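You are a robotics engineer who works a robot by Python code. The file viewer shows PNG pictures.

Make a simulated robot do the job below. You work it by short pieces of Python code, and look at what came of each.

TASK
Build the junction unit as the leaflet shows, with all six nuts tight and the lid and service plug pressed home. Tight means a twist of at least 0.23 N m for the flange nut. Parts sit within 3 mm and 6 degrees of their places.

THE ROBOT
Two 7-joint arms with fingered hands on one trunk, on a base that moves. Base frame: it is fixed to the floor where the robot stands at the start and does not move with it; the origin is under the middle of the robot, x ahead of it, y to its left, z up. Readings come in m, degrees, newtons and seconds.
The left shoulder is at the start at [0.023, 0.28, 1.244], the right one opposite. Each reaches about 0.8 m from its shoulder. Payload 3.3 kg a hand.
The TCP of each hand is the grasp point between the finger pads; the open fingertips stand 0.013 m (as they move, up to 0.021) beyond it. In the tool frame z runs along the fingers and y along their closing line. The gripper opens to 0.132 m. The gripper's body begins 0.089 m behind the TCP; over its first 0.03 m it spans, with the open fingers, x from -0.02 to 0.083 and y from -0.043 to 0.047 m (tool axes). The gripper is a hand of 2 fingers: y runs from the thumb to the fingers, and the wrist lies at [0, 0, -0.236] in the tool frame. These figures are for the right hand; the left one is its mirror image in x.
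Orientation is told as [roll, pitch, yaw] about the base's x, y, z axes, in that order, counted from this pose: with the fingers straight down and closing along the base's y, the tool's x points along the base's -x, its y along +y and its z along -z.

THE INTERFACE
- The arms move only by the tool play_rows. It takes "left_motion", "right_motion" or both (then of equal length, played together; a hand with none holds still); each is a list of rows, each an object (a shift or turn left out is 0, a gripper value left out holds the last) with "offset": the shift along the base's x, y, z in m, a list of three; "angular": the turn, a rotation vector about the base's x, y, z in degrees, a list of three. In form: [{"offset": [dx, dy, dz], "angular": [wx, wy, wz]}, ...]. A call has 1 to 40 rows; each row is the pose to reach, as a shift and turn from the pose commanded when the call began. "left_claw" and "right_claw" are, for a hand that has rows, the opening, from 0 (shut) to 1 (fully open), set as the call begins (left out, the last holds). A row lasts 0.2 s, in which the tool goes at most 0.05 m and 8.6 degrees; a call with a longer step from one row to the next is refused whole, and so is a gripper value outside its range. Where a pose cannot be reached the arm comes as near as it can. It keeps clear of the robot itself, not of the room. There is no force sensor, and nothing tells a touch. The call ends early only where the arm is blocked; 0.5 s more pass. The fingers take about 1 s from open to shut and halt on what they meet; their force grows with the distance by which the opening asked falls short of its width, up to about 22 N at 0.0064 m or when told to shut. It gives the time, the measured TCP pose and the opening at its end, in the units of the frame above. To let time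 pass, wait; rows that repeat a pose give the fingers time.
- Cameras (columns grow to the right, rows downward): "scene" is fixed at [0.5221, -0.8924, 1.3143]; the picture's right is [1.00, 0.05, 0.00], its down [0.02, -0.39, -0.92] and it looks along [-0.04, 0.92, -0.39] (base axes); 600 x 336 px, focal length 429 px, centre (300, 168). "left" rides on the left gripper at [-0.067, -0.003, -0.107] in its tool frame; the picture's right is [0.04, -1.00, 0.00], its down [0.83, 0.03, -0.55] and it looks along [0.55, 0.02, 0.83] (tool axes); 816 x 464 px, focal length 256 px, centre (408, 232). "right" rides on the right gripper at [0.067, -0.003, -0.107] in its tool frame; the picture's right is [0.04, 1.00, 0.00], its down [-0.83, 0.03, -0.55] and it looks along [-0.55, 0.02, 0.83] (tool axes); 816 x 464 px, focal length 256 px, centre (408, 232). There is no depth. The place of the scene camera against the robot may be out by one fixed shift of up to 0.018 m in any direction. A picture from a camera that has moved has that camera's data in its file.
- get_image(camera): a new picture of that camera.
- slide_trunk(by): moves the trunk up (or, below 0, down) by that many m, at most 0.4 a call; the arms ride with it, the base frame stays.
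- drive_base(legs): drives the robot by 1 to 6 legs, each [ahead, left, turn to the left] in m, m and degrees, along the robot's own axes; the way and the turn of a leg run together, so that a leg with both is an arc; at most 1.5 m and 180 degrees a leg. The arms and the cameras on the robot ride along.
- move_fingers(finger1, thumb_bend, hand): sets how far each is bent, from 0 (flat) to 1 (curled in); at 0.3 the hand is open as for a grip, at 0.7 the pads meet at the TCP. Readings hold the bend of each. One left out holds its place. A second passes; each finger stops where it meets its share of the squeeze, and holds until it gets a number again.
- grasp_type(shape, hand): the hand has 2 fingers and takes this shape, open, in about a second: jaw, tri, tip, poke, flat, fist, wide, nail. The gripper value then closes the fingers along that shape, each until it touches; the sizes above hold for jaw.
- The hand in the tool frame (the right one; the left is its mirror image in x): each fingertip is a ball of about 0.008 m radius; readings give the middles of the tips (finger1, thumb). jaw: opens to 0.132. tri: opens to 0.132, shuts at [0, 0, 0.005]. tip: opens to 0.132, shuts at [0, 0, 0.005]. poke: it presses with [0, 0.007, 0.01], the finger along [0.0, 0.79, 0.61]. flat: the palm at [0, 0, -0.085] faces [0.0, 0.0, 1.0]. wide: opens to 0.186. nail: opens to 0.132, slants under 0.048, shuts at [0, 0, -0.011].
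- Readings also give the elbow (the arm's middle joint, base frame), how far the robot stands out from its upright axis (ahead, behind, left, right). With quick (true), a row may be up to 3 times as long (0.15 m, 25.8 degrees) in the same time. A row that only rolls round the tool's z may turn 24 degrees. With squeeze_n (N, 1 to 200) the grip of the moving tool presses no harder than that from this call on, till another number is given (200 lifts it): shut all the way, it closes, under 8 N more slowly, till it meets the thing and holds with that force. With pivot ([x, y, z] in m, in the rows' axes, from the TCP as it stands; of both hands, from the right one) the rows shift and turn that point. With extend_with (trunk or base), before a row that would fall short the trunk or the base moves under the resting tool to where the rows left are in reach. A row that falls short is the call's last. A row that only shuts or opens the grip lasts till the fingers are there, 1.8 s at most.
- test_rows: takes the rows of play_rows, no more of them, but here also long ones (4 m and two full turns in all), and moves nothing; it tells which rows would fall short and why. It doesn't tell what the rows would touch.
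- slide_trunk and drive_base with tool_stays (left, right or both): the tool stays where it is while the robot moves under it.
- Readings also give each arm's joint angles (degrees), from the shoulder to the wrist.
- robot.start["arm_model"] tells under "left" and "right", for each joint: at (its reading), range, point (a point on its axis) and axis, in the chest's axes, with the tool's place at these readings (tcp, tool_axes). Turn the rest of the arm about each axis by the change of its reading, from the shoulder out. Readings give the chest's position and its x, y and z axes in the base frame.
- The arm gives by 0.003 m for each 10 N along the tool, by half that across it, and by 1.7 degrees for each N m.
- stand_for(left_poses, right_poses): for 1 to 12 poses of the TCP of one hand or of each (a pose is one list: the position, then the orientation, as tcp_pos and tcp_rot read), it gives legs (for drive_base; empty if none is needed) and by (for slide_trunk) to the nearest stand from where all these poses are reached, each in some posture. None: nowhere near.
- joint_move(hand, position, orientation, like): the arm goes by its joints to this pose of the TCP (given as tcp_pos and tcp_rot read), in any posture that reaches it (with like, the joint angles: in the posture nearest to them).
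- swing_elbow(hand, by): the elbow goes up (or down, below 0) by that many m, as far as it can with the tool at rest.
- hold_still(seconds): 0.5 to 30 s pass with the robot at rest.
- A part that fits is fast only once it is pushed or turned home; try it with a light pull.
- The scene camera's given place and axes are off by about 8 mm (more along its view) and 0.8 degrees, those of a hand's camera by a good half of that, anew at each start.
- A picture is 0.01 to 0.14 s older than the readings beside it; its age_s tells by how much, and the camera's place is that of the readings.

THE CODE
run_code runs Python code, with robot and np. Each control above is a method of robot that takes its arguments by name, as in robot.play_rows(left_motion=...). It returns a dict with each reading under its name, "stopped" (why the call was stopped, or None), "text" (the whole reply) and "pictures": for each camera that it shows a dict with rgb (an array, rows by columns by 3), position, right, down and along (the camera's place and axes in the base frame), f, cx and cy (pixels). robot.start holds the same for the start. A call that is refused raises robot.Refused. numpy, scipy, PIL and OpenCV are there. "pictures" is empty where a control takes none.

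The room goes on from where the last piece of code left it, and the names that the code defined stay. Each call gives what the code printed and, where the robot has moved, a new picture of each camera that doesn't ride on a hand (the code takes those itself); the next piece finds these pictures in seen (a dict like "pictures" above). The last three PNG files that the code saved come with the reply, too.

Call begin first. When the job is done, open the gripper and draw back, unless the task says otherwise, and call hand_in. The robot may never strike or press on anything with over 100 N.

Request:
begin()

```text
The code runs in /workdir/runs/start0.
t: 0.0
left_tcp_pos: [0.3949, 0.1075, 1.1778]
left_tcp_rot: [0.0, 0.1, 0.0]
left_opening: 0.1317
left_shape: jaw
left_bend: [0.3, 0.3]
left_fingertips: [[-0.0008, 0.0737, 0.0047], [0.0005, -0.075, 0.0044]]
left_joint angles: [138.3, -0.3, -114.5, 73.8, -83.7, 51.8, -113.8]
left_elbow: [0.227, 0.2528, 1.4494]
right_tcp_pos: [0.2979, -0.178, 1.191]
right_tcp_rot: [0.0, 0.0, -0.2]
right_opening: 0.1319
right_shape: jaw
right_bend: [0.3, 0.3]
right_fingertips: [[-0.0003, 0.0737, 0.0053], [-0.0001, -0.0734, 0.005]]
right_joint angles: [144.7, 23.0, -100.0, 110.9, -83.6, 50.1, 86.4]
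right_elbow: [0.1955, -0.3689, 1.4636]
trunk travel left (down, up): [-0.525, 0.236]
robot x, y, heading: [0.0027, 0.0048, 0.2]
stands out: [0.486, 0.28, 0.34, 0.427]
chest position: [0.007, -0.0004, 1.2436]
chest axes: [[0.9998, 0.0, -0.018], [0.0, 1.0, 0.0006], [0.018, -0.0006, 0.9998]]
at 0 s; pictures: scene
```

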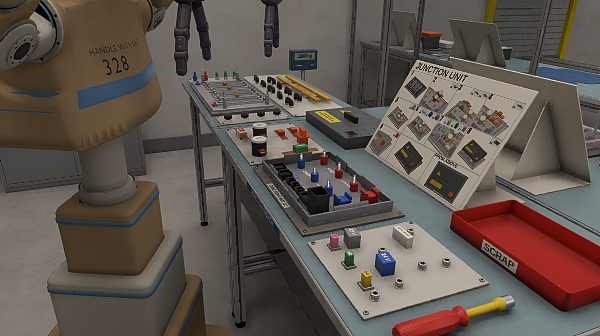

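```python
from PIL import Image
import json
print(robot.start.keys())
print(robot.start['text'])
print(json.dumps(robot.start['arm_model'],default=str)[:3000])
def save(p,name,scale=1):
    im=Image.fromarray(p['rgb'])
    if scale!=1: im=im.resize((int(im.width*scale),int(im.height*scale)),Image.LANCZOS)
    im.save(name)
for c in ['left','right','scene']:
    r=robot.get_image(camera=c)
    p=r['pictures'][c]
    print({k:v for k,v in p.items() if k!='rgb'})
    save(p,c+'.png',2 if c!='scene' else 3)
```

```text
dict_keys(['stopped', 'text', 't', 'left_tcp_pos', 'left_tcp_rot', 'left_opening', 'left_shape', 'left_bend', 'left_fingertips', 'left_joint angles', 'left_elbow', 'right_tcp_pos', 'right_tcp_rot', 'right_opening', 'right_shape', 'right_bend', 'right_fingertips', 'right_joint angles', 'right_elbow', 'trunk travel left (down, up)', 'robot x, y, heading', 'stands out', 'chest position', 'chest axes', 'pictures', 'arm_model'])
t: 0.0
left_tcp_pos: [0.3949, 0.1075, 1.1778]
left_tcp_rot: [0.0, 0.1, 0.0]
left_opening: 0.1317
left_shape: jaw
left_bend: [0.3, 0.3]
left_fingertips: [[-0.0008, 0.0737, 0.0047], [0.0005, -0.075, 0.0044]]
left_joint angles: [138.3, -0.3, -114.5, 73.8, -83.7, 51.8, -113.8]
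left_elbow: [0.227, 0.2528, 1.4494]
right_tcp_pos: [0.2979, -0.178, 1.191]
right_tcp_rot: [0.0, 0.0, -0.2]
right_opening: 0.1319
right_shape: jaw
right_bend: [0.3, 0.3]
right_fingertips: [[-0.0003, 0.0737, 0.0053], [-0.0001, -0.0734, 0.005]]
right_joint angles: [144.7, 23.0, -100.0, 110.9, -83.6, 50.1, 86.4]
right_elbow: [0.1955, -0.3689, 1.4636]
trunk travel left (down, up): [-0.525, 0.236]
robot x, y, heading: [0.0027, 0.0048, 0.2]
stands out: [0.486, 0.28, 0.34, 0.427]
chest position: [0.007, -0.0004, 1.2436]
chest axes: [[0.9998, 0.0, -0.018], [0.0, 1.0, 0.0006], [0.018, -0.0006, 0.9998]]
{"left": {"at": [138.34, -0.26, -114.52, 73.83, -83.71, 51.78, -113.76], "range": [[-66.0, 170.0], [-23.0, 147.0], [-147.0, 147.0], [2.0, 144.0], [-84.0, 84.0], [-115.0, 115.0], [-172.0, 172.0]], "point": [[0.0158, 0.2149, 0.0008], [0.0158, 0.2809, 0.0007], [0.0737, 0.2806, 0.0662], [0.2174, 0.254, 0.2111], [0.3281, 0.0877, 0.2223], [0.3798, 0.1101, 0.1795], [0.381, 0.1101, 0.1245]], "axis": [[0.0, -1.0, 0.0006], [-0.7494, 0.0004, 0.6621], [-0.6621, 0.0042, -0.7494], [0.6831, 0.4146, -0.6012], [-0.5501, -0.2495, -0.797], [-0.4027, 0.9153, -0.0085], [-0.0204, 0.0003, 0.9998]], "slides": [false, false, false, false, false, false, false], "tcp": [0.3847, 0.11, -0.0568], "tool_axes": [[-0.9998, 0.0001, -0.0204], [0.0001, 1.0, -0.0003], [0.0204, -0.0003, -0.9998]]}, "right": {"at": [144.69, 22.99, -100.0, 110.93, -83.61, 50.09, 86.38], "range": [[-66.0, 170.0], [-23.0, 147.0], [-147.0, 147.0], [2.0, 144.0], [-84.0, 84.0], [-115.0, 115.0], [-172.0, 172.0]], "point": [[0.0158, -0.2134, 0.001], [0.0158, -0.2795, 0.0011], [0.0621, -0.3136, 0.0669], [0.1803, -0.3674, 0.2265], [0.2277, -0.1733, 0.2349], [0.2828, -0.1768, 0.1906], [0.2839, -0.1768, 0.1356]], "axis": [[0.0, -1.0, 0.0006], [0.818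, -0.0003, -0.5752], [0.5295, -0.3901, 0.7532], [-0.7665, 0.1602, 0.6219], [0.6244, -0.0405, 0.7801], [0.064, 0.998, 0.0006], [0.0205, -0.0007, -0.9998]], "slides": [false, false, false, false, false, false, false], "tcp": [0.2877, -0.177, -0.0457], "tool_axes": [[-0.9998, 0.0009, -0.0205], [0.0009, 1.0, -0.0007], [0.0205, -0.0007, -0.9998]]}}
{'position': array([0.4625, 0.1049, 1.2837]), 'right': array([-4.160e-02, -9.992e-01,  4.000e-04]), 'down': array([-0.8322,  0.0348,  0.5533]), 'along': array([-0.5528,  0.0227, -0.833 ]), 'f': 256.3, 'cx': 408.0, 'cy': 232.0, 'age_s': 0.029}
{'position': array([ 0.2318, -0.1814,  1.2989]), 'right': array([-4.040e-02,  9.992e-01,  7.000e-04]), 'down': array([0.8332, 0.0333, 0.552 ]), 'along': array([ 0.5515,  0.0228, -0.8338]), 'f': 256.3, 'cx': 408.0, 'cy': 232.0, 'age_s': 0.015}
{'position': array([ 0.5221, -0.8924,  1.3143]), 'right': array([0.9989, 0.0472, 0.    ]), 'down': array([ 0.0184, -0.3892, -0.921 ]), 'along': array([-0.0435,  0.9199, -0.3897]), 'f': 429.3, 'cx': 300.0, 'cy': 168.0, 'age_s': 0.075}
at 0 s; pictures: left.png, right.png, scene.png
```

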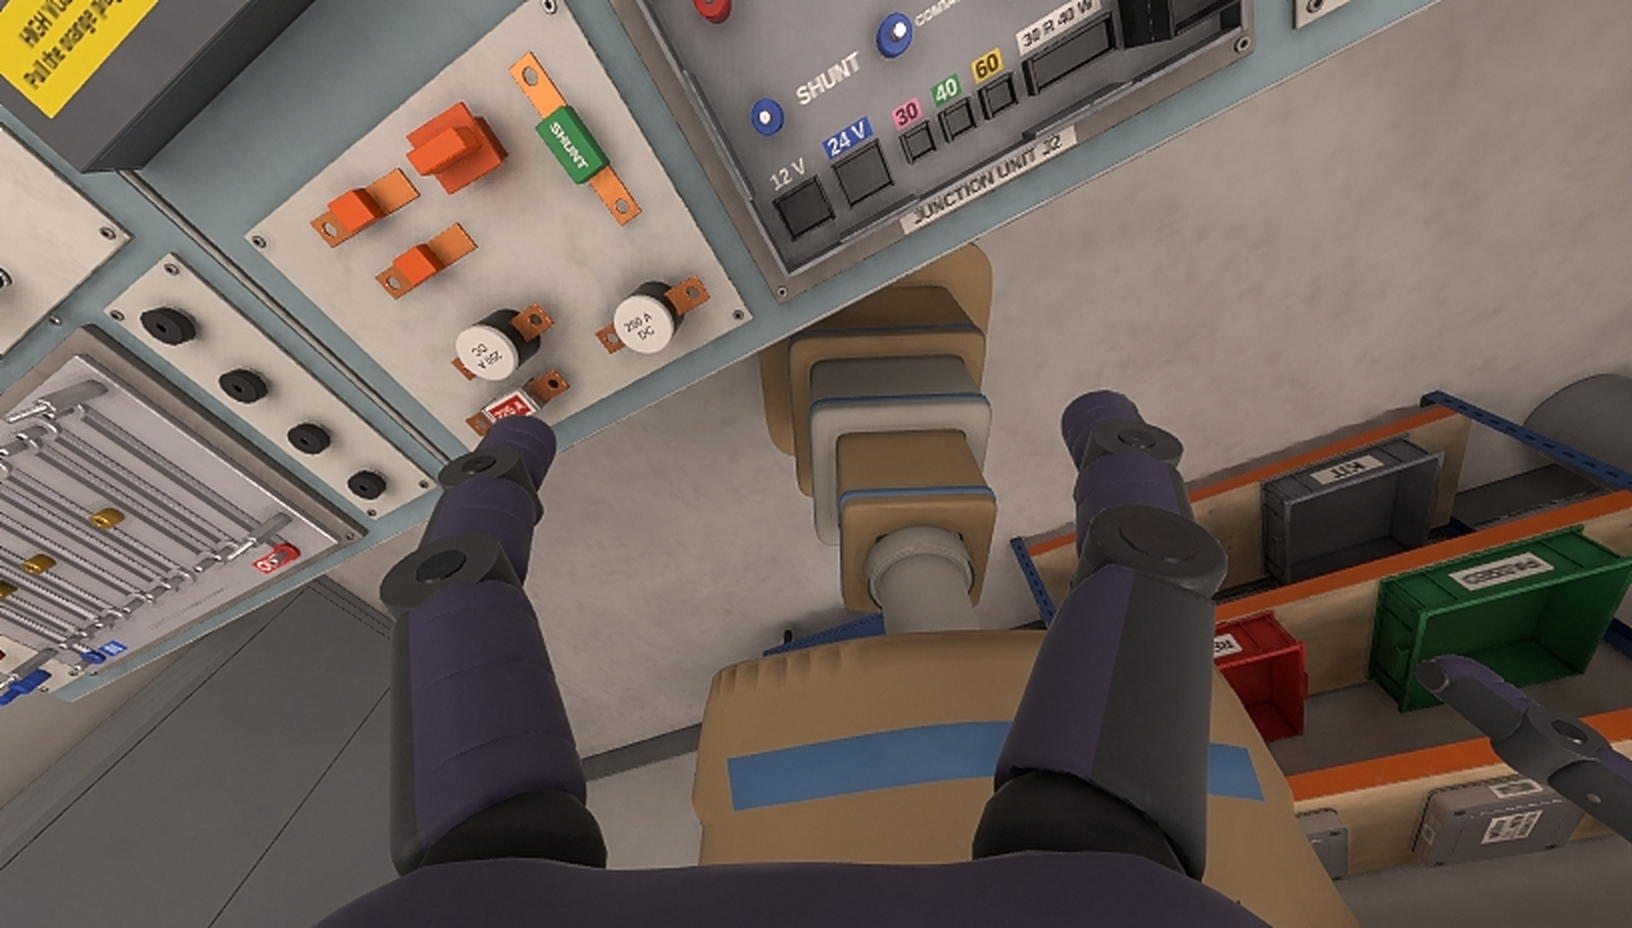

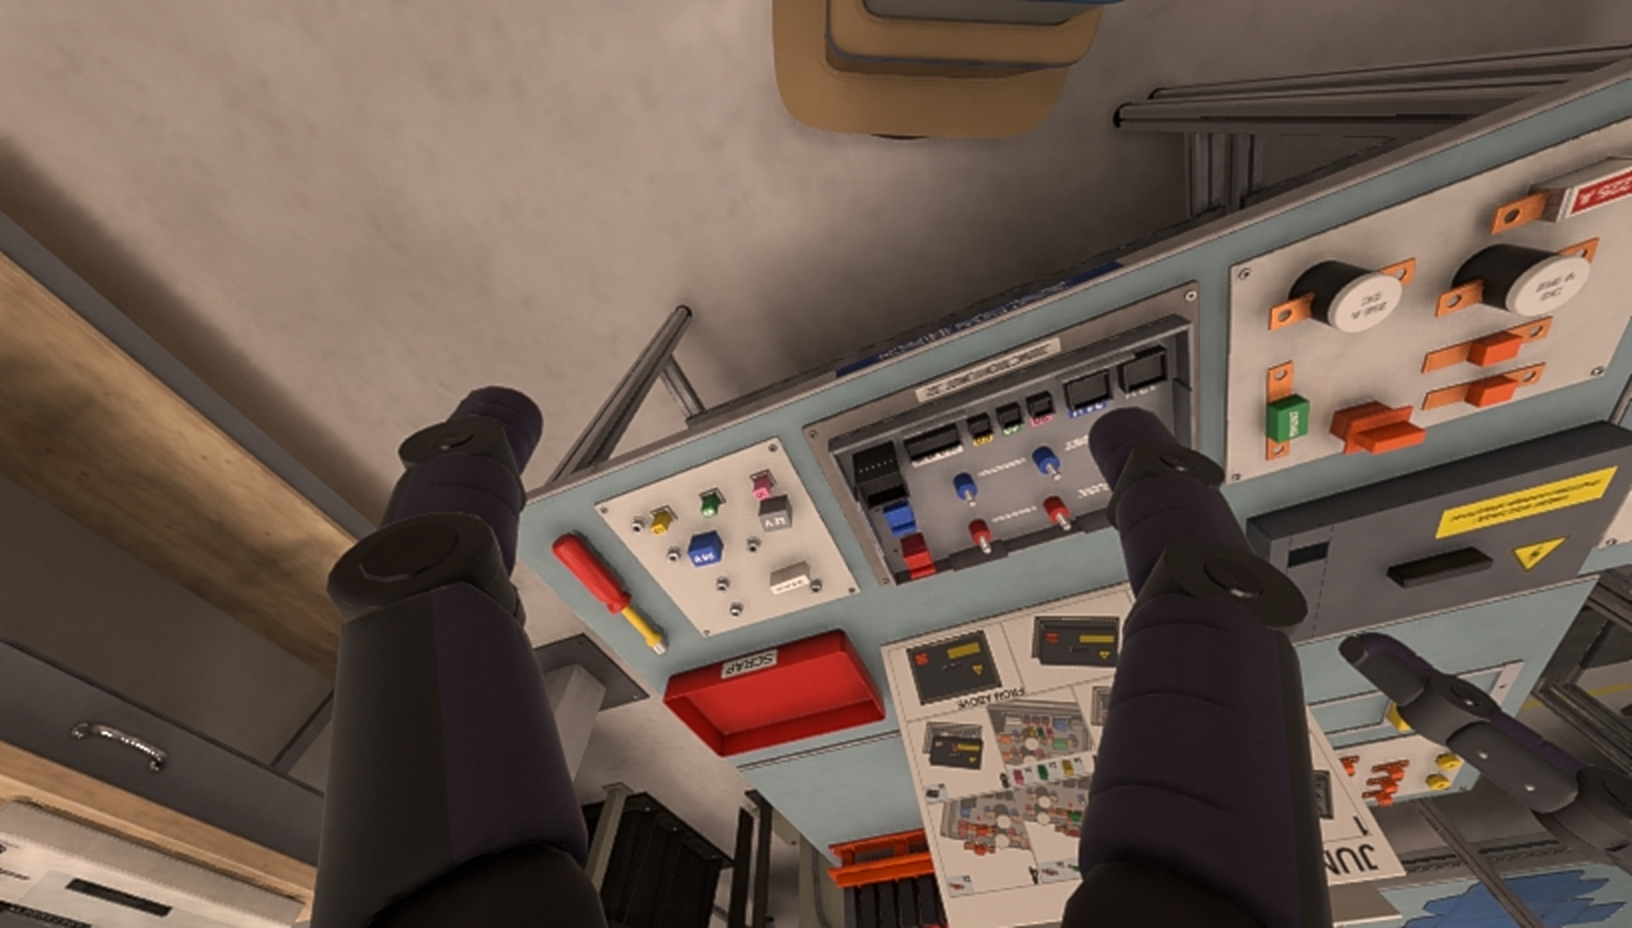

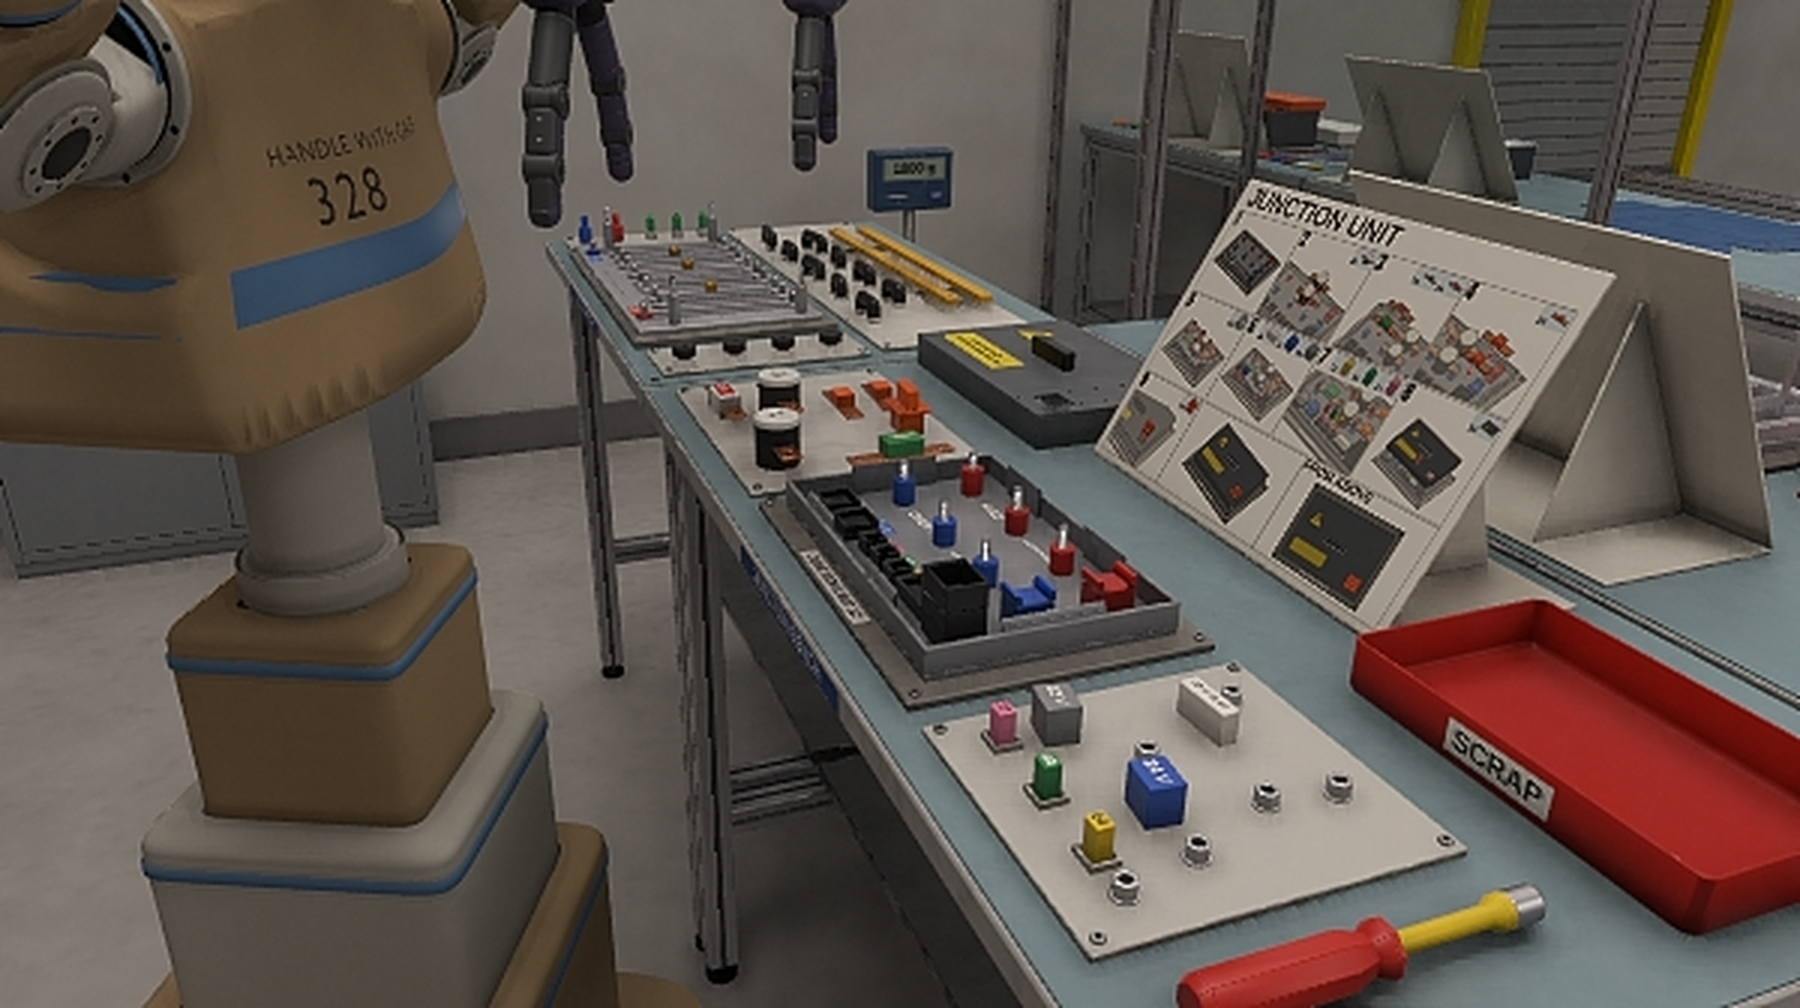

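```python
import time, cv2
from scipy.spatial.transform import Rotation as Ro
R0=np.diag([-1.,1,-1])
def rpy2R(r): return Ro.from_euler('xyz',r,degrees=True).as_matrix()@R0
def R2rpy(R): return Ro.from_matrix(R@R0).as_euler('xyz',degrees=True)
def ray(p,u,v):
    d=np.array(p['along'])+np.array(p['right'])*(u-p['cx'])/p['f']+np.array(p['down'])*(v-p['cy'])/p['f']
    return np.array(p['position']),d/np.linalg.norm(d)
def onz(p,u,v,z):
    o,d=ray(p,u,v); return o+d*(z-o[2])/d[2]
def proj(p,X):
    d=np.array(X)-np.array(p['position'])
    M=np.linalg.inv(np.array([p['right'],p['down'],p['along']]).T)
    c=d@M.T
    return np.stack([p['cx']+p['f']*c[...,0]/c[...,2],p['cy']+p['f']*c[...,1]/c[...,2]],-1)
def tri(obs):
    A=np.zeros((3,3));b=np.zeros(3)
    for p,u,v in obs:
        o,d=ray(p,u,v);M=np.eye(3)-np.outer(d,d);A+=M;b+=M@o
    X=np.linalg.solve(A,b)
    return X,[np.round(proj(p,X)-[u,v],1).tolist() for p,u,v in obs]
P0={c:robot.get_image(camera=c)['pictures'][c] for c in ['left','right','scene']}
S=P0['scene'];Rr=P0['right'];L=P0['left']
np.set_printoptions(precision=4,suppress=True,linewidth=150)
# plate screws
print(tri([(S,940/3,729/3),(Rr,773/2,448/2)]))
print(tri([(S,1097/3,938/3),(Rr,603/2,510/2)]))
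print(tri([(S,1444/3,840/3),(Rr,706/2,631/2)]))
print(tri([(S,1233/3,667/3),(Rr,852/2,590/2)]))
print(tri([(S,914/3,694/3),(Rr,812/2,433/2),(L,1243/2,44/2)]))
print(tri([(Rr,1190/2,296/2),(L,781/2,292/2)]))
print(tri([(Rr,1244/2,273/2),(L,738/2,315/2)]))
print('leaflet')
print(tri([(S,1385/3,632/3),(Rr,881/2,645/2)]))
print(tri([(S,1250/3,178/3),(Rr,1405/2,875/2)]))
```

```text
(array([ 0.5081, -0.2105,  0.8687]), [[-3.6, 2.4], [1.2, 3.9]])
(array([ 0.59  , -0.3934,  0.8708]), [[-3.3, 2.4], [0.8, 2.7]])
(array([ 0.7901, -0.3009,  0.8655]), [[-1.9, 2.1], [0.3, 1.8]])
(array([ 0.7096, -0.1162,  0.864 ]), [[-1.9, 2.2], [0.6, 2.4]])
(array([ 0.4914, -0.1695,  0.8666]), [[-2.9, 3.2], [2.6, 4.4], [1.5, 1.6]])
(array([0.3444, 0.1411, 0.8528]), [[-2.7, 1.7], [-1.4, 2.3]])
(array([0.325 , 0.1801, 0.849 ]), [[-3.5, 2.0], [-1.6, 2.5]])
leaflet
(array([ 0.8241, -0.0666,  0.8622]), [[-3.2, 4.1], [1.0, 4.2]])
(array([0.8009, 0.399 , 1.114 ]), [[-0.5, 1.5], [2.0, 2.9]])
at 0 s; pictures: none, as the robot has not moved
```

```python
last=robot.start
CMD={h:(np.array(last[h+'_tcp_pos']),rpy2R(last[h+'_tcp_rot'])) for h in ['left','right']}
def upd(r):
    global last
    last=r
    return r
def meas(h,r=None):
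    r=r or last
    return np.array(r[h+'_tcp_pos']),rpy2R(r[h+'_tcp_rot'])
def sync(h=None):
    for k in ([h] if h else ['left','right']): CMD[k]=meas(k)
def rv(R): return Ro.from_matrix(R).as_rotvec(degrees=True)
def Rv(v): return Ro.from_rotvec(np.array(v,float),degrees=True).as_matrix()
def Rz(a): return Rv([0,0,a])
def mkrows(h,poses):
    p0,Rc=CMD[h]
    return [{'offset':[float(x) for x in (np.array(p)-p0)],'angular':[float(x) for x in rv(R@Rc.T)]} for p,R in poses]
def interp(p0,Ra,p1,Rb,step=0.04,ang=7.5):
    w=rv(Rb@Ra.T); n=int(max(1,np.ceil(np.linalg.norm(p1-p0)/step-1e-9),np.ceil(np.linalg.norm(w)/ang-1e-9)))
    return [(p0+(p1-p0)*i/n,Rv(w*i/n)@Ra) for i in range(1,n+1)]
def play(h,poses,claw=None,verbose=True,**kw):
    r=None
    for i in range(0,len(poses),40):
        ch=poses[i:i+40]
        a={h+'_motion':mkrows(h,ch)}
        if claw is not None: a[h+'_claw']=float(claw)
        r=upd(robot.play_rows(**a,**kw))
        if r['stopped']:
            print('STOPPED',r['stopped']); sync(h); break
        CMD[h]=(np.array(ch[-1][0],float),ch[-1][1])
    if verbose: rep(h,poses[-1])
    return r
def rep(h,tgt=None):
    p,R=meas(h); t=tgt or CMD[h]
    print(h,'t',last['t'],'pos',p,'rpy',last[h+'_tcp_rot'],'err mm',np.round((p-t[0])*1000,1),'deg',np.round(rv(R@t[1].T),1),'open',last[h+'_opening'],'J',last[h+'_joint angles'])
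def move(h,p=None,R=None,step=0.04,ang=7.5,claw=None,verbose=True,**kw):
    p0,Ra=CMD[h]
    p=p0 if p is None else np.array(p,float); R=Ra if R is None else R
    return play(h,interp(p0,Ra,p,R,step,ang),claw,verbose,**kw)
def test(h,p,R):
    r=robot.test_rows(**{h+'_motion':mkrows(h,[(p,R)])})
    print(r['text']); return r
def pic(c,name=None,scale=2,rot=False):
    p=robot.get_image(camera=c)['pictures'][c]
    if name:
        im=Image.fromarray(p['rgb']).resize((int(p['rgb'].shape[1]*scale),int(p['rgb'].shape[0]*scale)),Image.LANCZOS)
        if rot: im=im.rotate(180)
        im.save(name)
    return p
# camera in tool
CAM={}
for h in ['left','right']:
    p,R=meas(h); q=P0[h]
    CAM[h]=(R.T@(q['position']-p),R.T@np.array([q['right'],q['down'],q['along']]).T)
    print(CAM[h])
print(tri([(S,1095/3,452/3),(Rr,1140/2,585/2)]))
print(robot.stand_for(right_poses=[[0.65,0.1,1.1,0,-30,24.5]])['text'])
```

```text
(array([-0.0674, -0.0026, -0.106 ]), array([[ 0.0416,  0.8332,  0.5513],
       [-0.9992,  0.0348,  0.0227],
       [-0.0003, -0.5518,  0.834 ]]))
(array([ 0.0661, -0.0036, -0.1079]), array([[ 0.0439, -0.8331, -0.5514],
       [ 0.9991,  0.0362,  0.0247],
       [-0.0007, -0.552 ,  0.8338]]))
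(array([0.6432, 0.1945, 0.9042]), [[-0.9, 1.3], [0.8, 1.9]])
legs: [[0.15, 0.075, 0.0]]
by: 0.0
at 0 s; pictures: scene
```

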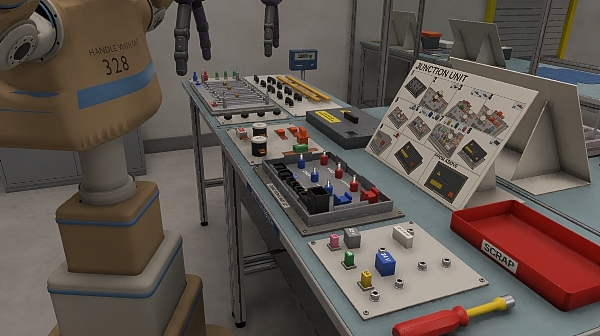

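```python
r=upd(robot.drive_base(legs=[[0,0,24.8],[0,-0.19,0]]))
print(r['text']); sync()
pl=pic('left','left.png');pr=pic('right','right.png',rot=True)
```

```text
t: 3.2
left_tcp_pos: [0.3943, 0.0864, 1.1774]
left_tcp_rot: [0.2, 0.1, 24.6]
left_opening: 0.1317
left_shape: jaw
left_bend: [0.3, 0.3]
left_fingertips: [[-0.0008, 0.0737, 0.0047], [0.0005, -0.075, 0.0044]]
left_joint angles: [138.4, -0.4, -114.6, 73.8, -83.8, 51.9, -113.8]
left_elbow: [0.1824, 0.148, 1.4535]
right_tcp_pos: [0.4271, -0.215, 1.1907]
right_tcp_rot: [0.1, 0.2, 24.5]
right_opening: 0.1319
right_shape: jaw
right_bend: [0.3, 0.3]
right_fingertips: [[-0.0003, 0.0737, 0.0053], [-0.0001, -0.0734, 0.005]]
right_joint angles: [144.7, 23.1, -100.1, 110.9, -83.6, 50.1, 86.2]
right_elbow: [0.4094, -0.43, 1.4661]
trunk travel left (down, up): [-0.525, 0.236]
robot x, y, heading: [0.079, -0.1741, 24.5]
stands out: [0.486, 0.297, 0.339, 0.429]
chest position: [0.0874, -0.1747, 1.2433]
chest axes: [[0.9092, 0.416, -0.018], [-0.416, 0.9093, 0.0015], [0.017, 0.0061, 0.9998]]
at 3 s; pictures: scene, left.png, right.png
```

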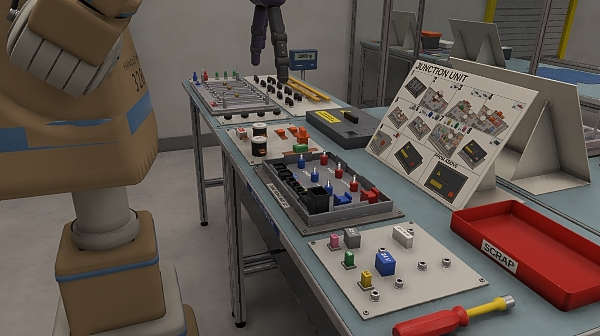

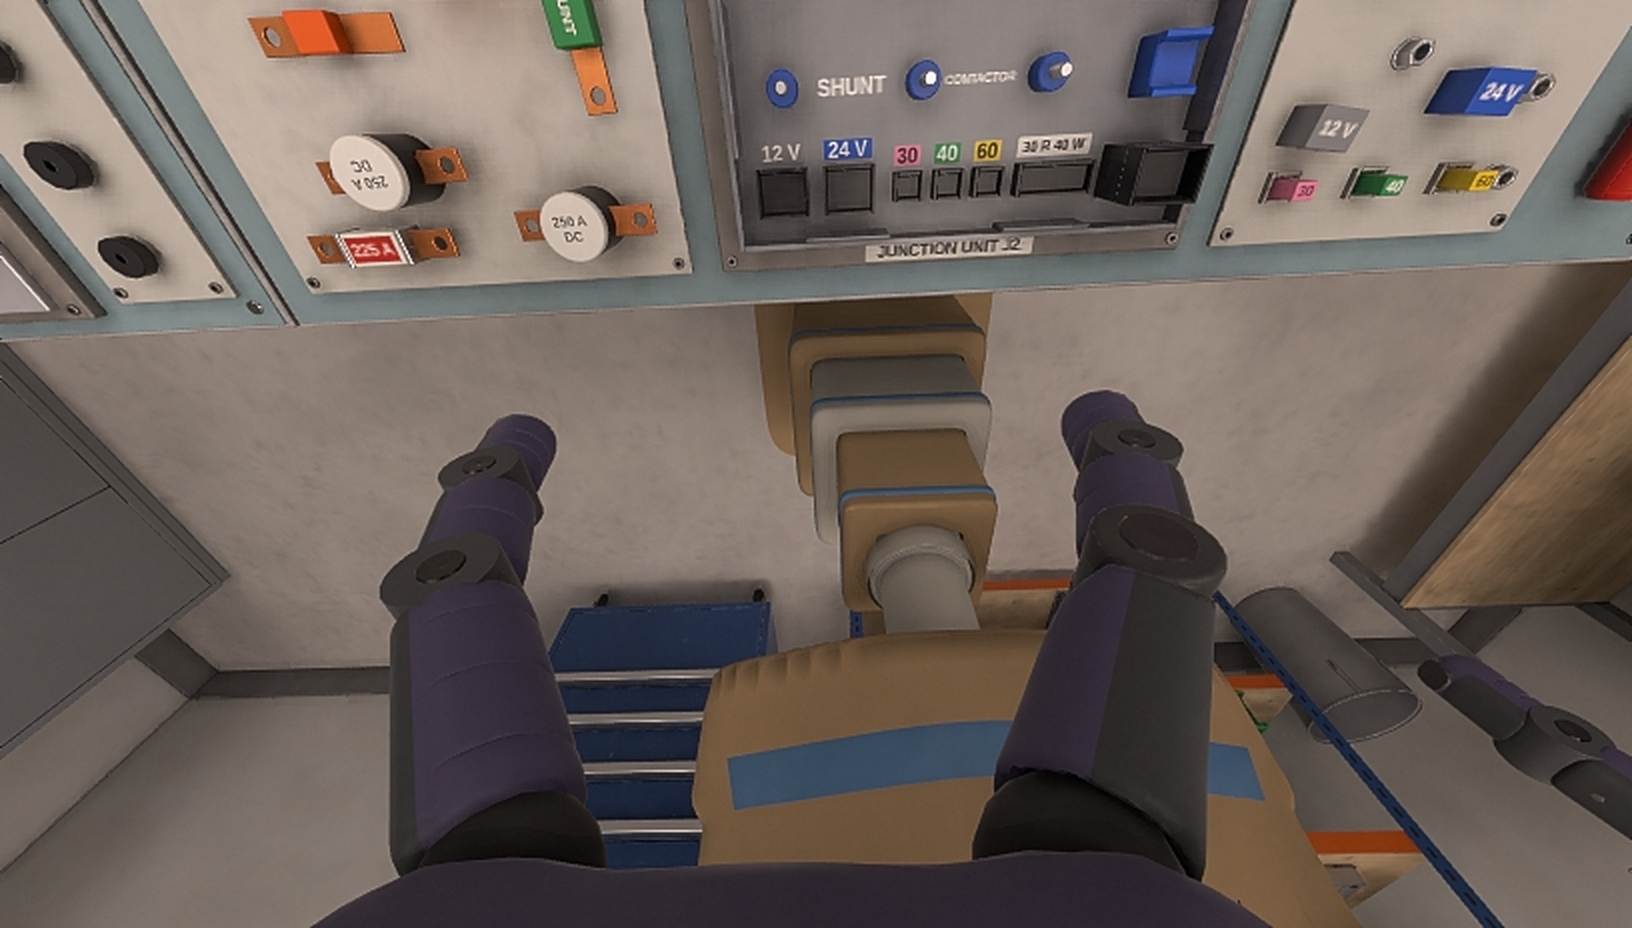

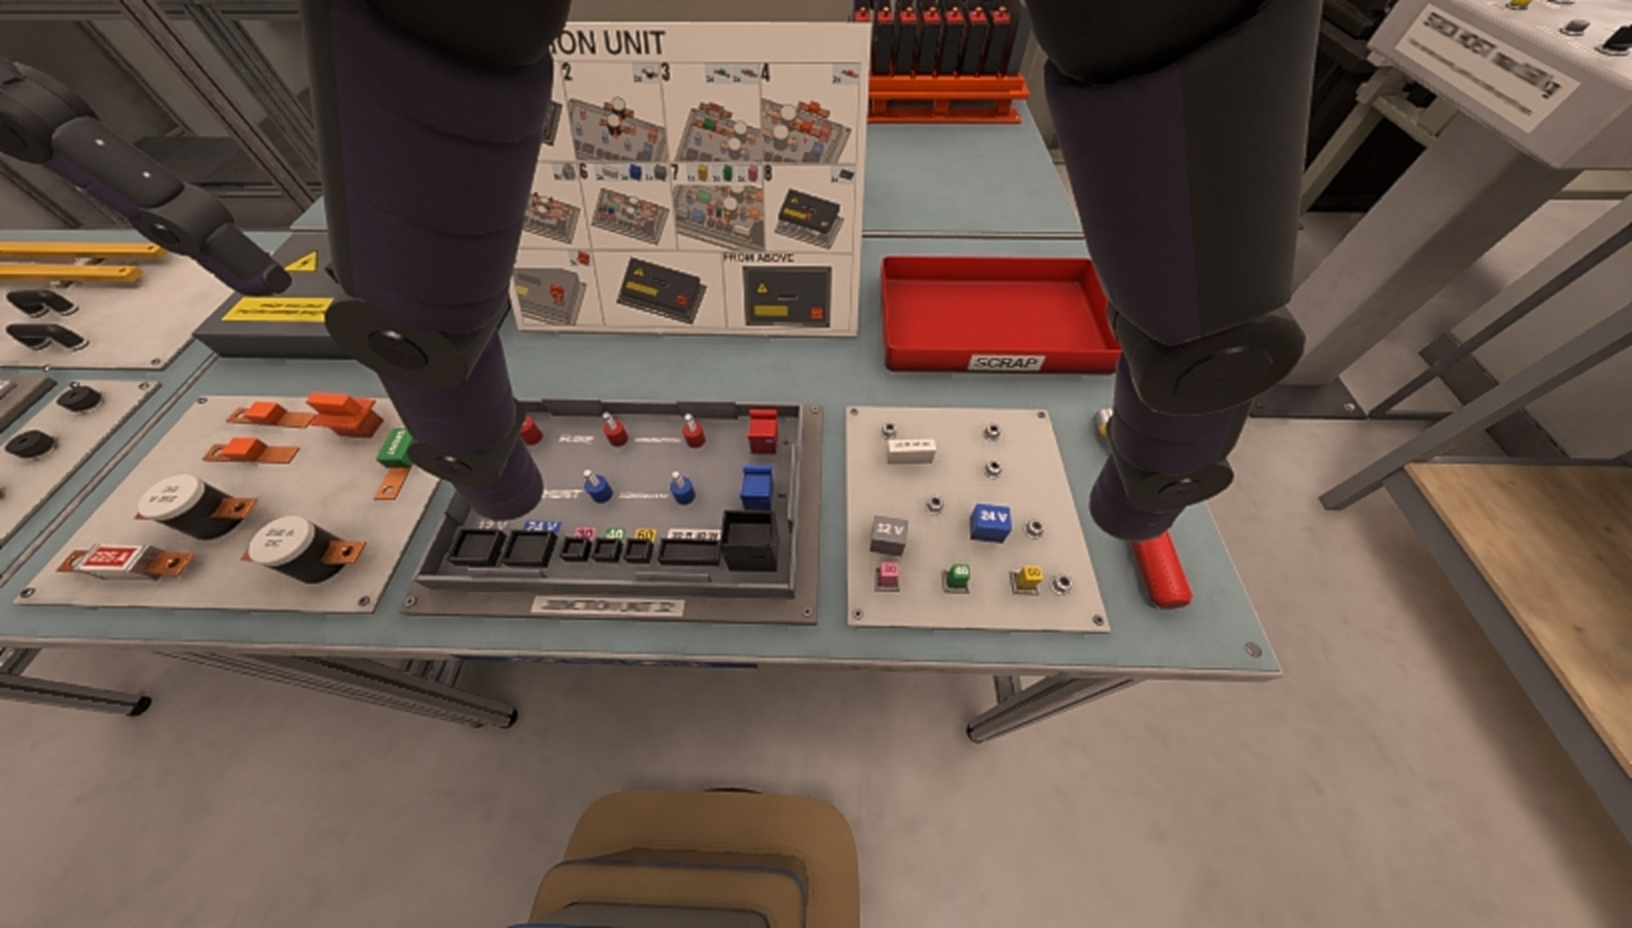

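```python
YAW=25.0
def W(u,v,z): return Rz(YAW)@np.array([u,v,z],float)
def B(X): return (Rz(-YAW)@np.array(X,float).T).T
def RB(roll=0,pitch=0,yaw=0): return Rz(YAW)@rpy2R([roll,pitch,yaw])
def un(x,y,s=2): return (816-x/s,464-y/s)
for n,(x,y),z in [('legL',(512,717),0),('legR',(975,738),0),('baseFront',(730,793),0.25),('baseR',(858,880),0.25),('baseL',(560,850),0.25),('edgeR',(1280,672),0.85),('edgeL',(100,640),0.85)]:
    print(n,B(onz(pr,*un(x,y),z)))
print(B([*last['robot x, y, heading'][:2],0]))
for u in [0.6,0.65,0.7]:
    test('right',W(u,-0.25,1.06),RB(0,-35,0))
```

```text
legL [0.3702 0.3255 0.    ]
legR [ 0.3632 -0.7278  0.    ]
baseFront [ 0.239 -0.228  0.25 ]
baseR [ 0.1297 -0.4467  0.25  ]
baseL [0.1514 0.0402 0.25  ]
edgeR [ 0.3328 -0.7564  0.85  ]
edgeL [0.3252 0.2383 0.85  ]
[-0.002  -0.1912  0.    ]
every row is in reach
right fingertips at the last pose, as now bent (base frame): [[0.619, 0.096, 1.056], [0.681, -0.039, 1.057]]
right hand would fall short: row 1 (row 1: the arm would meet the robot's body; short by 0.033 m and 3.0 degrees; another posture of the arm reaches the last pose; with extend_with the robot looks for a place from which the rows are in reach)
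right fingertips at the last pose, as now bent (base frame): [[0.664, 0.117, 1.056], [0.727, -0.018, 1.057]]
right hand would fall short: row 1 (row 1: the arm would meet the robot's body; short by 0.103 m and 8.0 degrees; no clear posture reaches the last pose from here; it does with the base 0.1 m ahead and 0.0 to the left; it does with the tool turned by [25.0, -12.0, 12.0] degrees about the base axes; with extend_with the robot looks for a place from which the rows are in reach)
right fingertips at the last pose, as now bent (base frame): [[0.709, 0.138, 1.056], [0.772, 0.004, 1.057]]
at 3 s; pictures: scene
```

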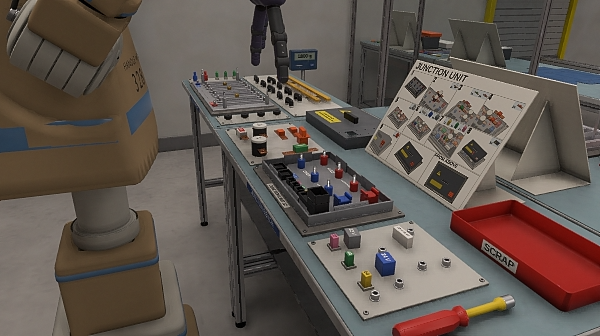

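```python
move('left',W(0.36,0.12,1.18),RB(0,0,0))
r=upd(robot.drive_base(legs=[[0.10,0,0]])); print(r['stopped'],r['robot x, y, heading']); sync()
test('right',W(0.68,-0.28,1.10),RB(0,-35,0))
test('right',W(0.68,-0.12,1.10),RB(0,-35,0))
```

```text
left t 5.5 pos [0.2745 0.2619 1.1796] rpy [-0.4, 0.0, 25.1] err mm [-1.1  1.  -0.4] deg [-0.4 -0.2  0.1] open 0.1317 J [154.8, 30.8, -135.0, 100.8, -77.9, 49.6, -126.1]
None [0.1751, -0.1341, 24.8]
every row is in reach
right fingertips at the last pose, as now bent (base frame): [[0.705, 0.1, 1.097], [0.767, -0.034, 1.097]]
right hand would fall short: row 1 (row 1: the arm would meet the robot's body; short by 0.147 m and 13.0 degrees; no clear posture reaches the last pose from here; it does with the base 0.0 m ahead and 0.1 to the left; it does with the tool turned by [12.0, -6.0, 6.0] degrees about the base axes; with extend_with the robot looks for a place from which the rows are in reach)
right fingertips at the last pose, as now bent (base frame): [[0.637, 0.245, 1.097], [0.7, 0.111, 1.097]]
at 7 s; pictures: scene
```

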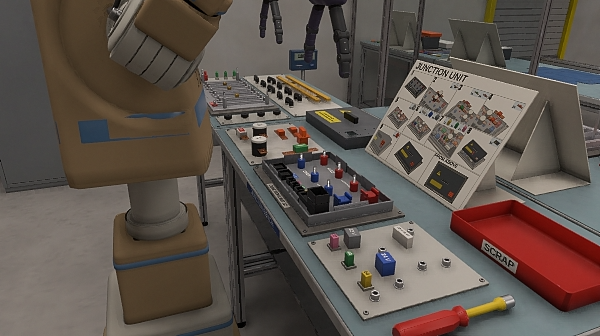

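```python
move('right',W(0.66,-0.26,1.10),RB(0,-35,0))
pr=pic('right','right.png',rot=True)
print(B(pr['position']),B(pr['along']))
```

```text
right t 10.1 pos [0.7067 0.043  1.0999] rpy [0.0, -35.2, 25.1] err mm [-1.3 -0.3 -0.1] deg [ 0.1 -0.2  0.1] open 0.1319 J [125.3, -5.4, -121.3, 76.2, -59.1, 6.2, 83.3]
[ 0.5435 -0.263   1.1491] [ 0.9319  0.0219 -0.3621]
at 10 s; pictures: scene, right.png
```

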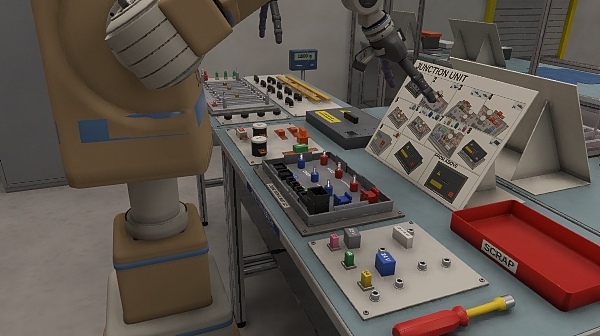

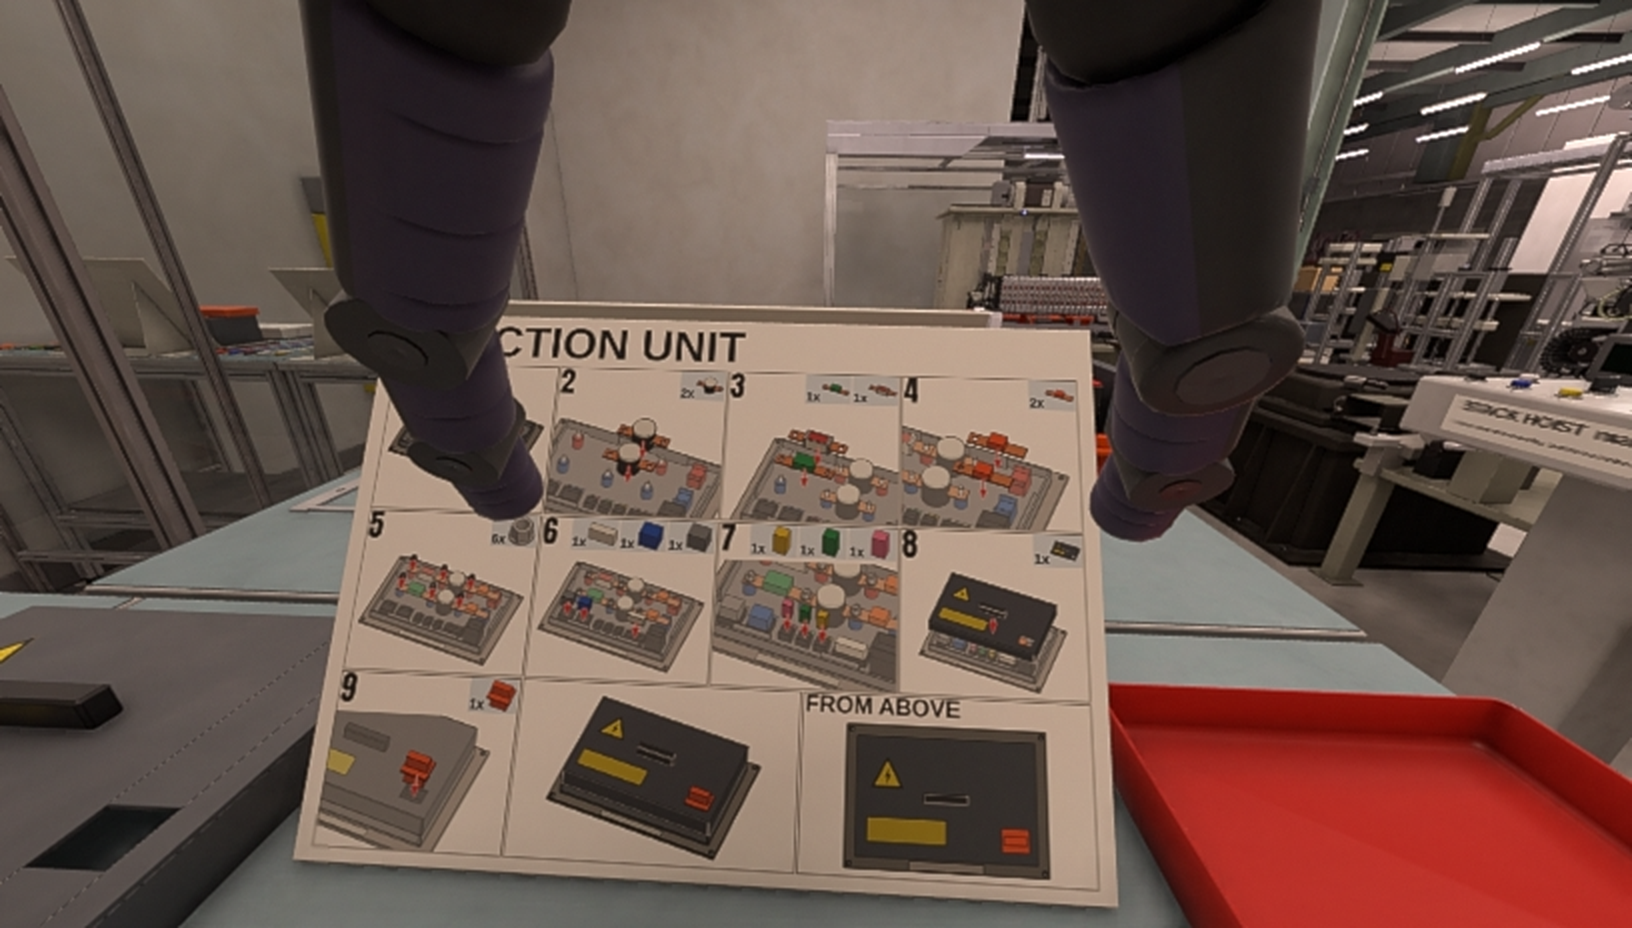

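```python
pA=pr
move('right',W(0.62,-0.40,1.12),RB(0,-30,0))
pB=pic('right','right.png',rot=True)
```

```text
right t 11.6 pos [ 0.7281 -0.1016  1.1216] rpy [0.0, -29.9, 24.9] err mm [-2.9 -1.1  1.6] deg [-0.   0.1 -0.1] open 0.1319 J [134.8, 20.3, -123.9, 99.1, -59.3, 8.4, 77.0]
at 12 s; pictures: scene, right.png
```

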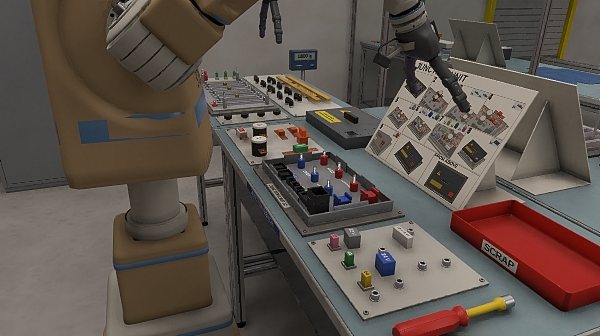

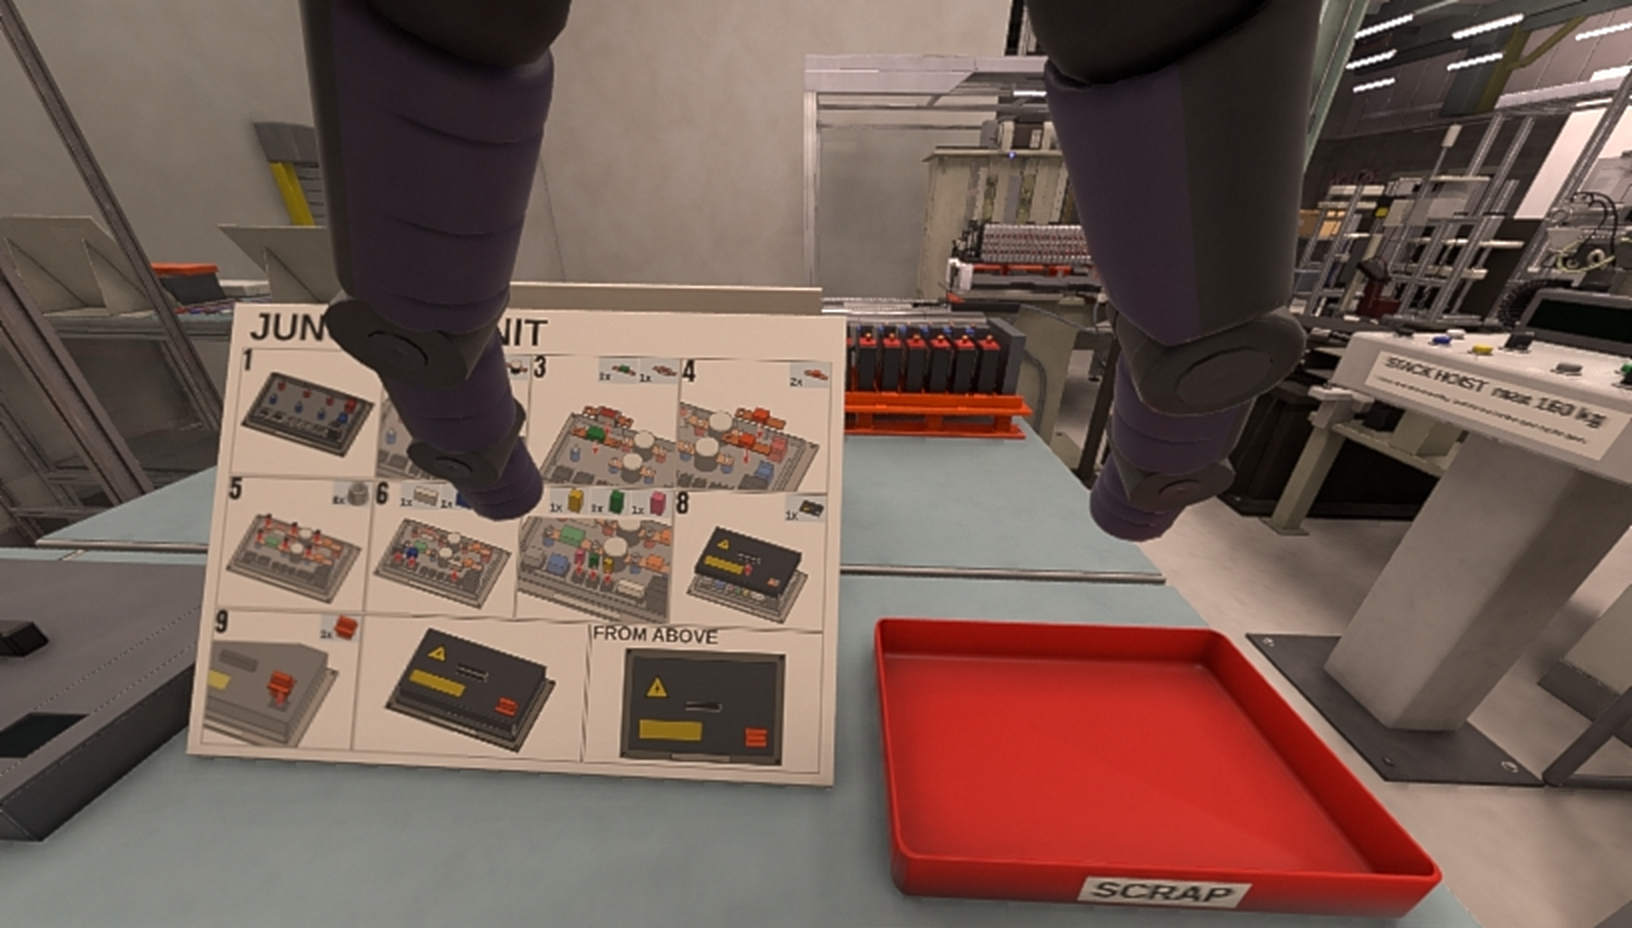

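```python
C=[]
for a,b in [((294,859),(187,753)),((1117,907),(833,786)),((1089,331),(845,317))]:
    X,e=tri([(pA,*un(*a)),(pB,*un(*b))]); print(B(X),e); C.append(X)
BL,BR,TR=C
n=np.cross(BR-BL,TR-BR);n/=np.linalg.norm(n);print(B(n))
def campose(h,cp,R): return cp-R@CAM[h][0]
R=RB(0,-30,0)
for s,t in [(0.7,0.7),(0.4,0.7),(0.7,0.4),(0.25,0.6)]:
    X=BL+(BR-BL)*s+(TR-BR)*t
    cp=X+n*0.17
    tcp=campose('right',cp,R); print(B(tcp),(tcp-BL)@n)
    test('right',tcp,R)
```

```text
[0.7064 0.0038 0.8577] [[0.3, -0.4], [-0.3, 0.3]]
[ 0.7061 -0.4147  0.8551] [[-0.1, -0.4], [-0.0, 0.2]]
[ 0.8551 -0.4126  1.1172] [[0.0, 0.1], [-0.0, -0.1]]
[-0.8695 -0.0024  0.494 ]
[ 0.7738 -0.2845  1.063 ] 0.04348382172841289
right hand would fall short: row 1 (row 1: the arm would meet the robot's body; short by 0.035 m and 0.0 degrees; no clear posture reaches the last pose from here; it does with the base 0.1 m ahead and 0.0 to the left; it does with the tool turned by [13.0, -6.0, 5.0] degrees about the base axes; with extend_with the robot looks for a place from which the rows are in reach)
right fingertips at the last pose, as now bent (base frame): [[0.791, 0.136, 1.06], [0.854, 0.002, 1.06]]
[ 0.7739 -0.159   1.0637] 0.04348382172841283
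right hand would fall short: row 1 (row 1: the arm would meet the robot's body; short by 0.122 m and 0.0 degrees; no clear posture reaches the last pose from here; it does with the base 0.071 m ahead and 0.071 to the left; with extend_with the robot looks for a place from which the rows are in reach)
right fingertips at the last pose, as now bent (base frame): [[0.738, 0.249, 1.06], [0.801, 0.115, 1.06]]
[ 0.7292 -0.2851  0.9843] 0.04348382172841292
every row is in reach
right fingertips at the last pose, as now bent (base frame): [[0.751, 0.116, 0.981], [0.814, -0.018, 0.981]]
[ 0.7591 -0.0964  1.0379] 0.043483821728412864
right hand would fall short: row 1 (row 1: the arm would meet the robot's body; short by 0.166 m and 0.0 degrees; no clear posture reaches the last pose from here; it does with the base 0.141 m ahead and 0.141 to the left; with extend_with the robot looks for a place from which the rows are in reach)
right fingertips at the last pose, as now bent (base frame): [[0.698, 0.3, 1.034], [0.761, 0.166, 1.034]]
at 12 s; pictures: scene
```

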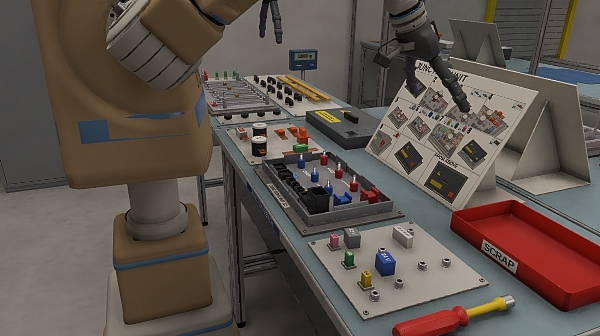

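```python
def rect(p,O,ex,ey,w,h,res,name=None):
    xs=np.arange(int(w/res))*res; ys=np.arange(int(h/res))*res
    X=O[None,None]+xs[None,:,None]*ex+ys[:,None,None]*ey
    uv=proj(p,X).astype(np.float32)-0.5
    im=cv2.remap(p['rgb'],uv[...,0],uv[...,1],cv2.INTER_CUBIC)
    if name: Image.fromarray(im).save(name)
    return im
ex=(BR-BL)/np.linalg.norm(BR-BL); ey=(BR-TR)/np.linalg.norm(BR-TR); TL=BL+(TR-BR)
move('right',W(0.745,-0.30,1.04),RB(0,-30,0))
pC=pic('right')
rect(pC,TL+ex*0.17+ey*0.02,ex,ey,0.25,0.2,0.00016,'a.png')
move('right',W(0.72,-0.28,0.985),RB(0,-30,0))
pD=pic('right')
rect(pD,TL+ex*0.17+ey*0.10,ex,ey,0.25,0.2,0.00016,'b.png')
```

```text
right t 13.8 pos [0.803  0.0428 1.0391] rpy [0.0, -29.9, 25.0] err mm [ 1.  -0.2 -0.9] deg [-0.   0.1 -0. ] open 0.1319 J [106.0, -14.9, -136.0, 29.6, -53.1, 26.2, 59.3]
right t 15.3 pos [0.7711 0.049  0.987 ] rpy [0.0, -29.9, 24.9] err mm [ 0.2 -1.5  2. ] deg [-0.   0.1 -0.1] open 0.1319 J [103.4, -10.3, -126.1, 45.1, -54.2, 9.0, 63.7]
at 15 s; pictures: scene, a.png, b.png
```

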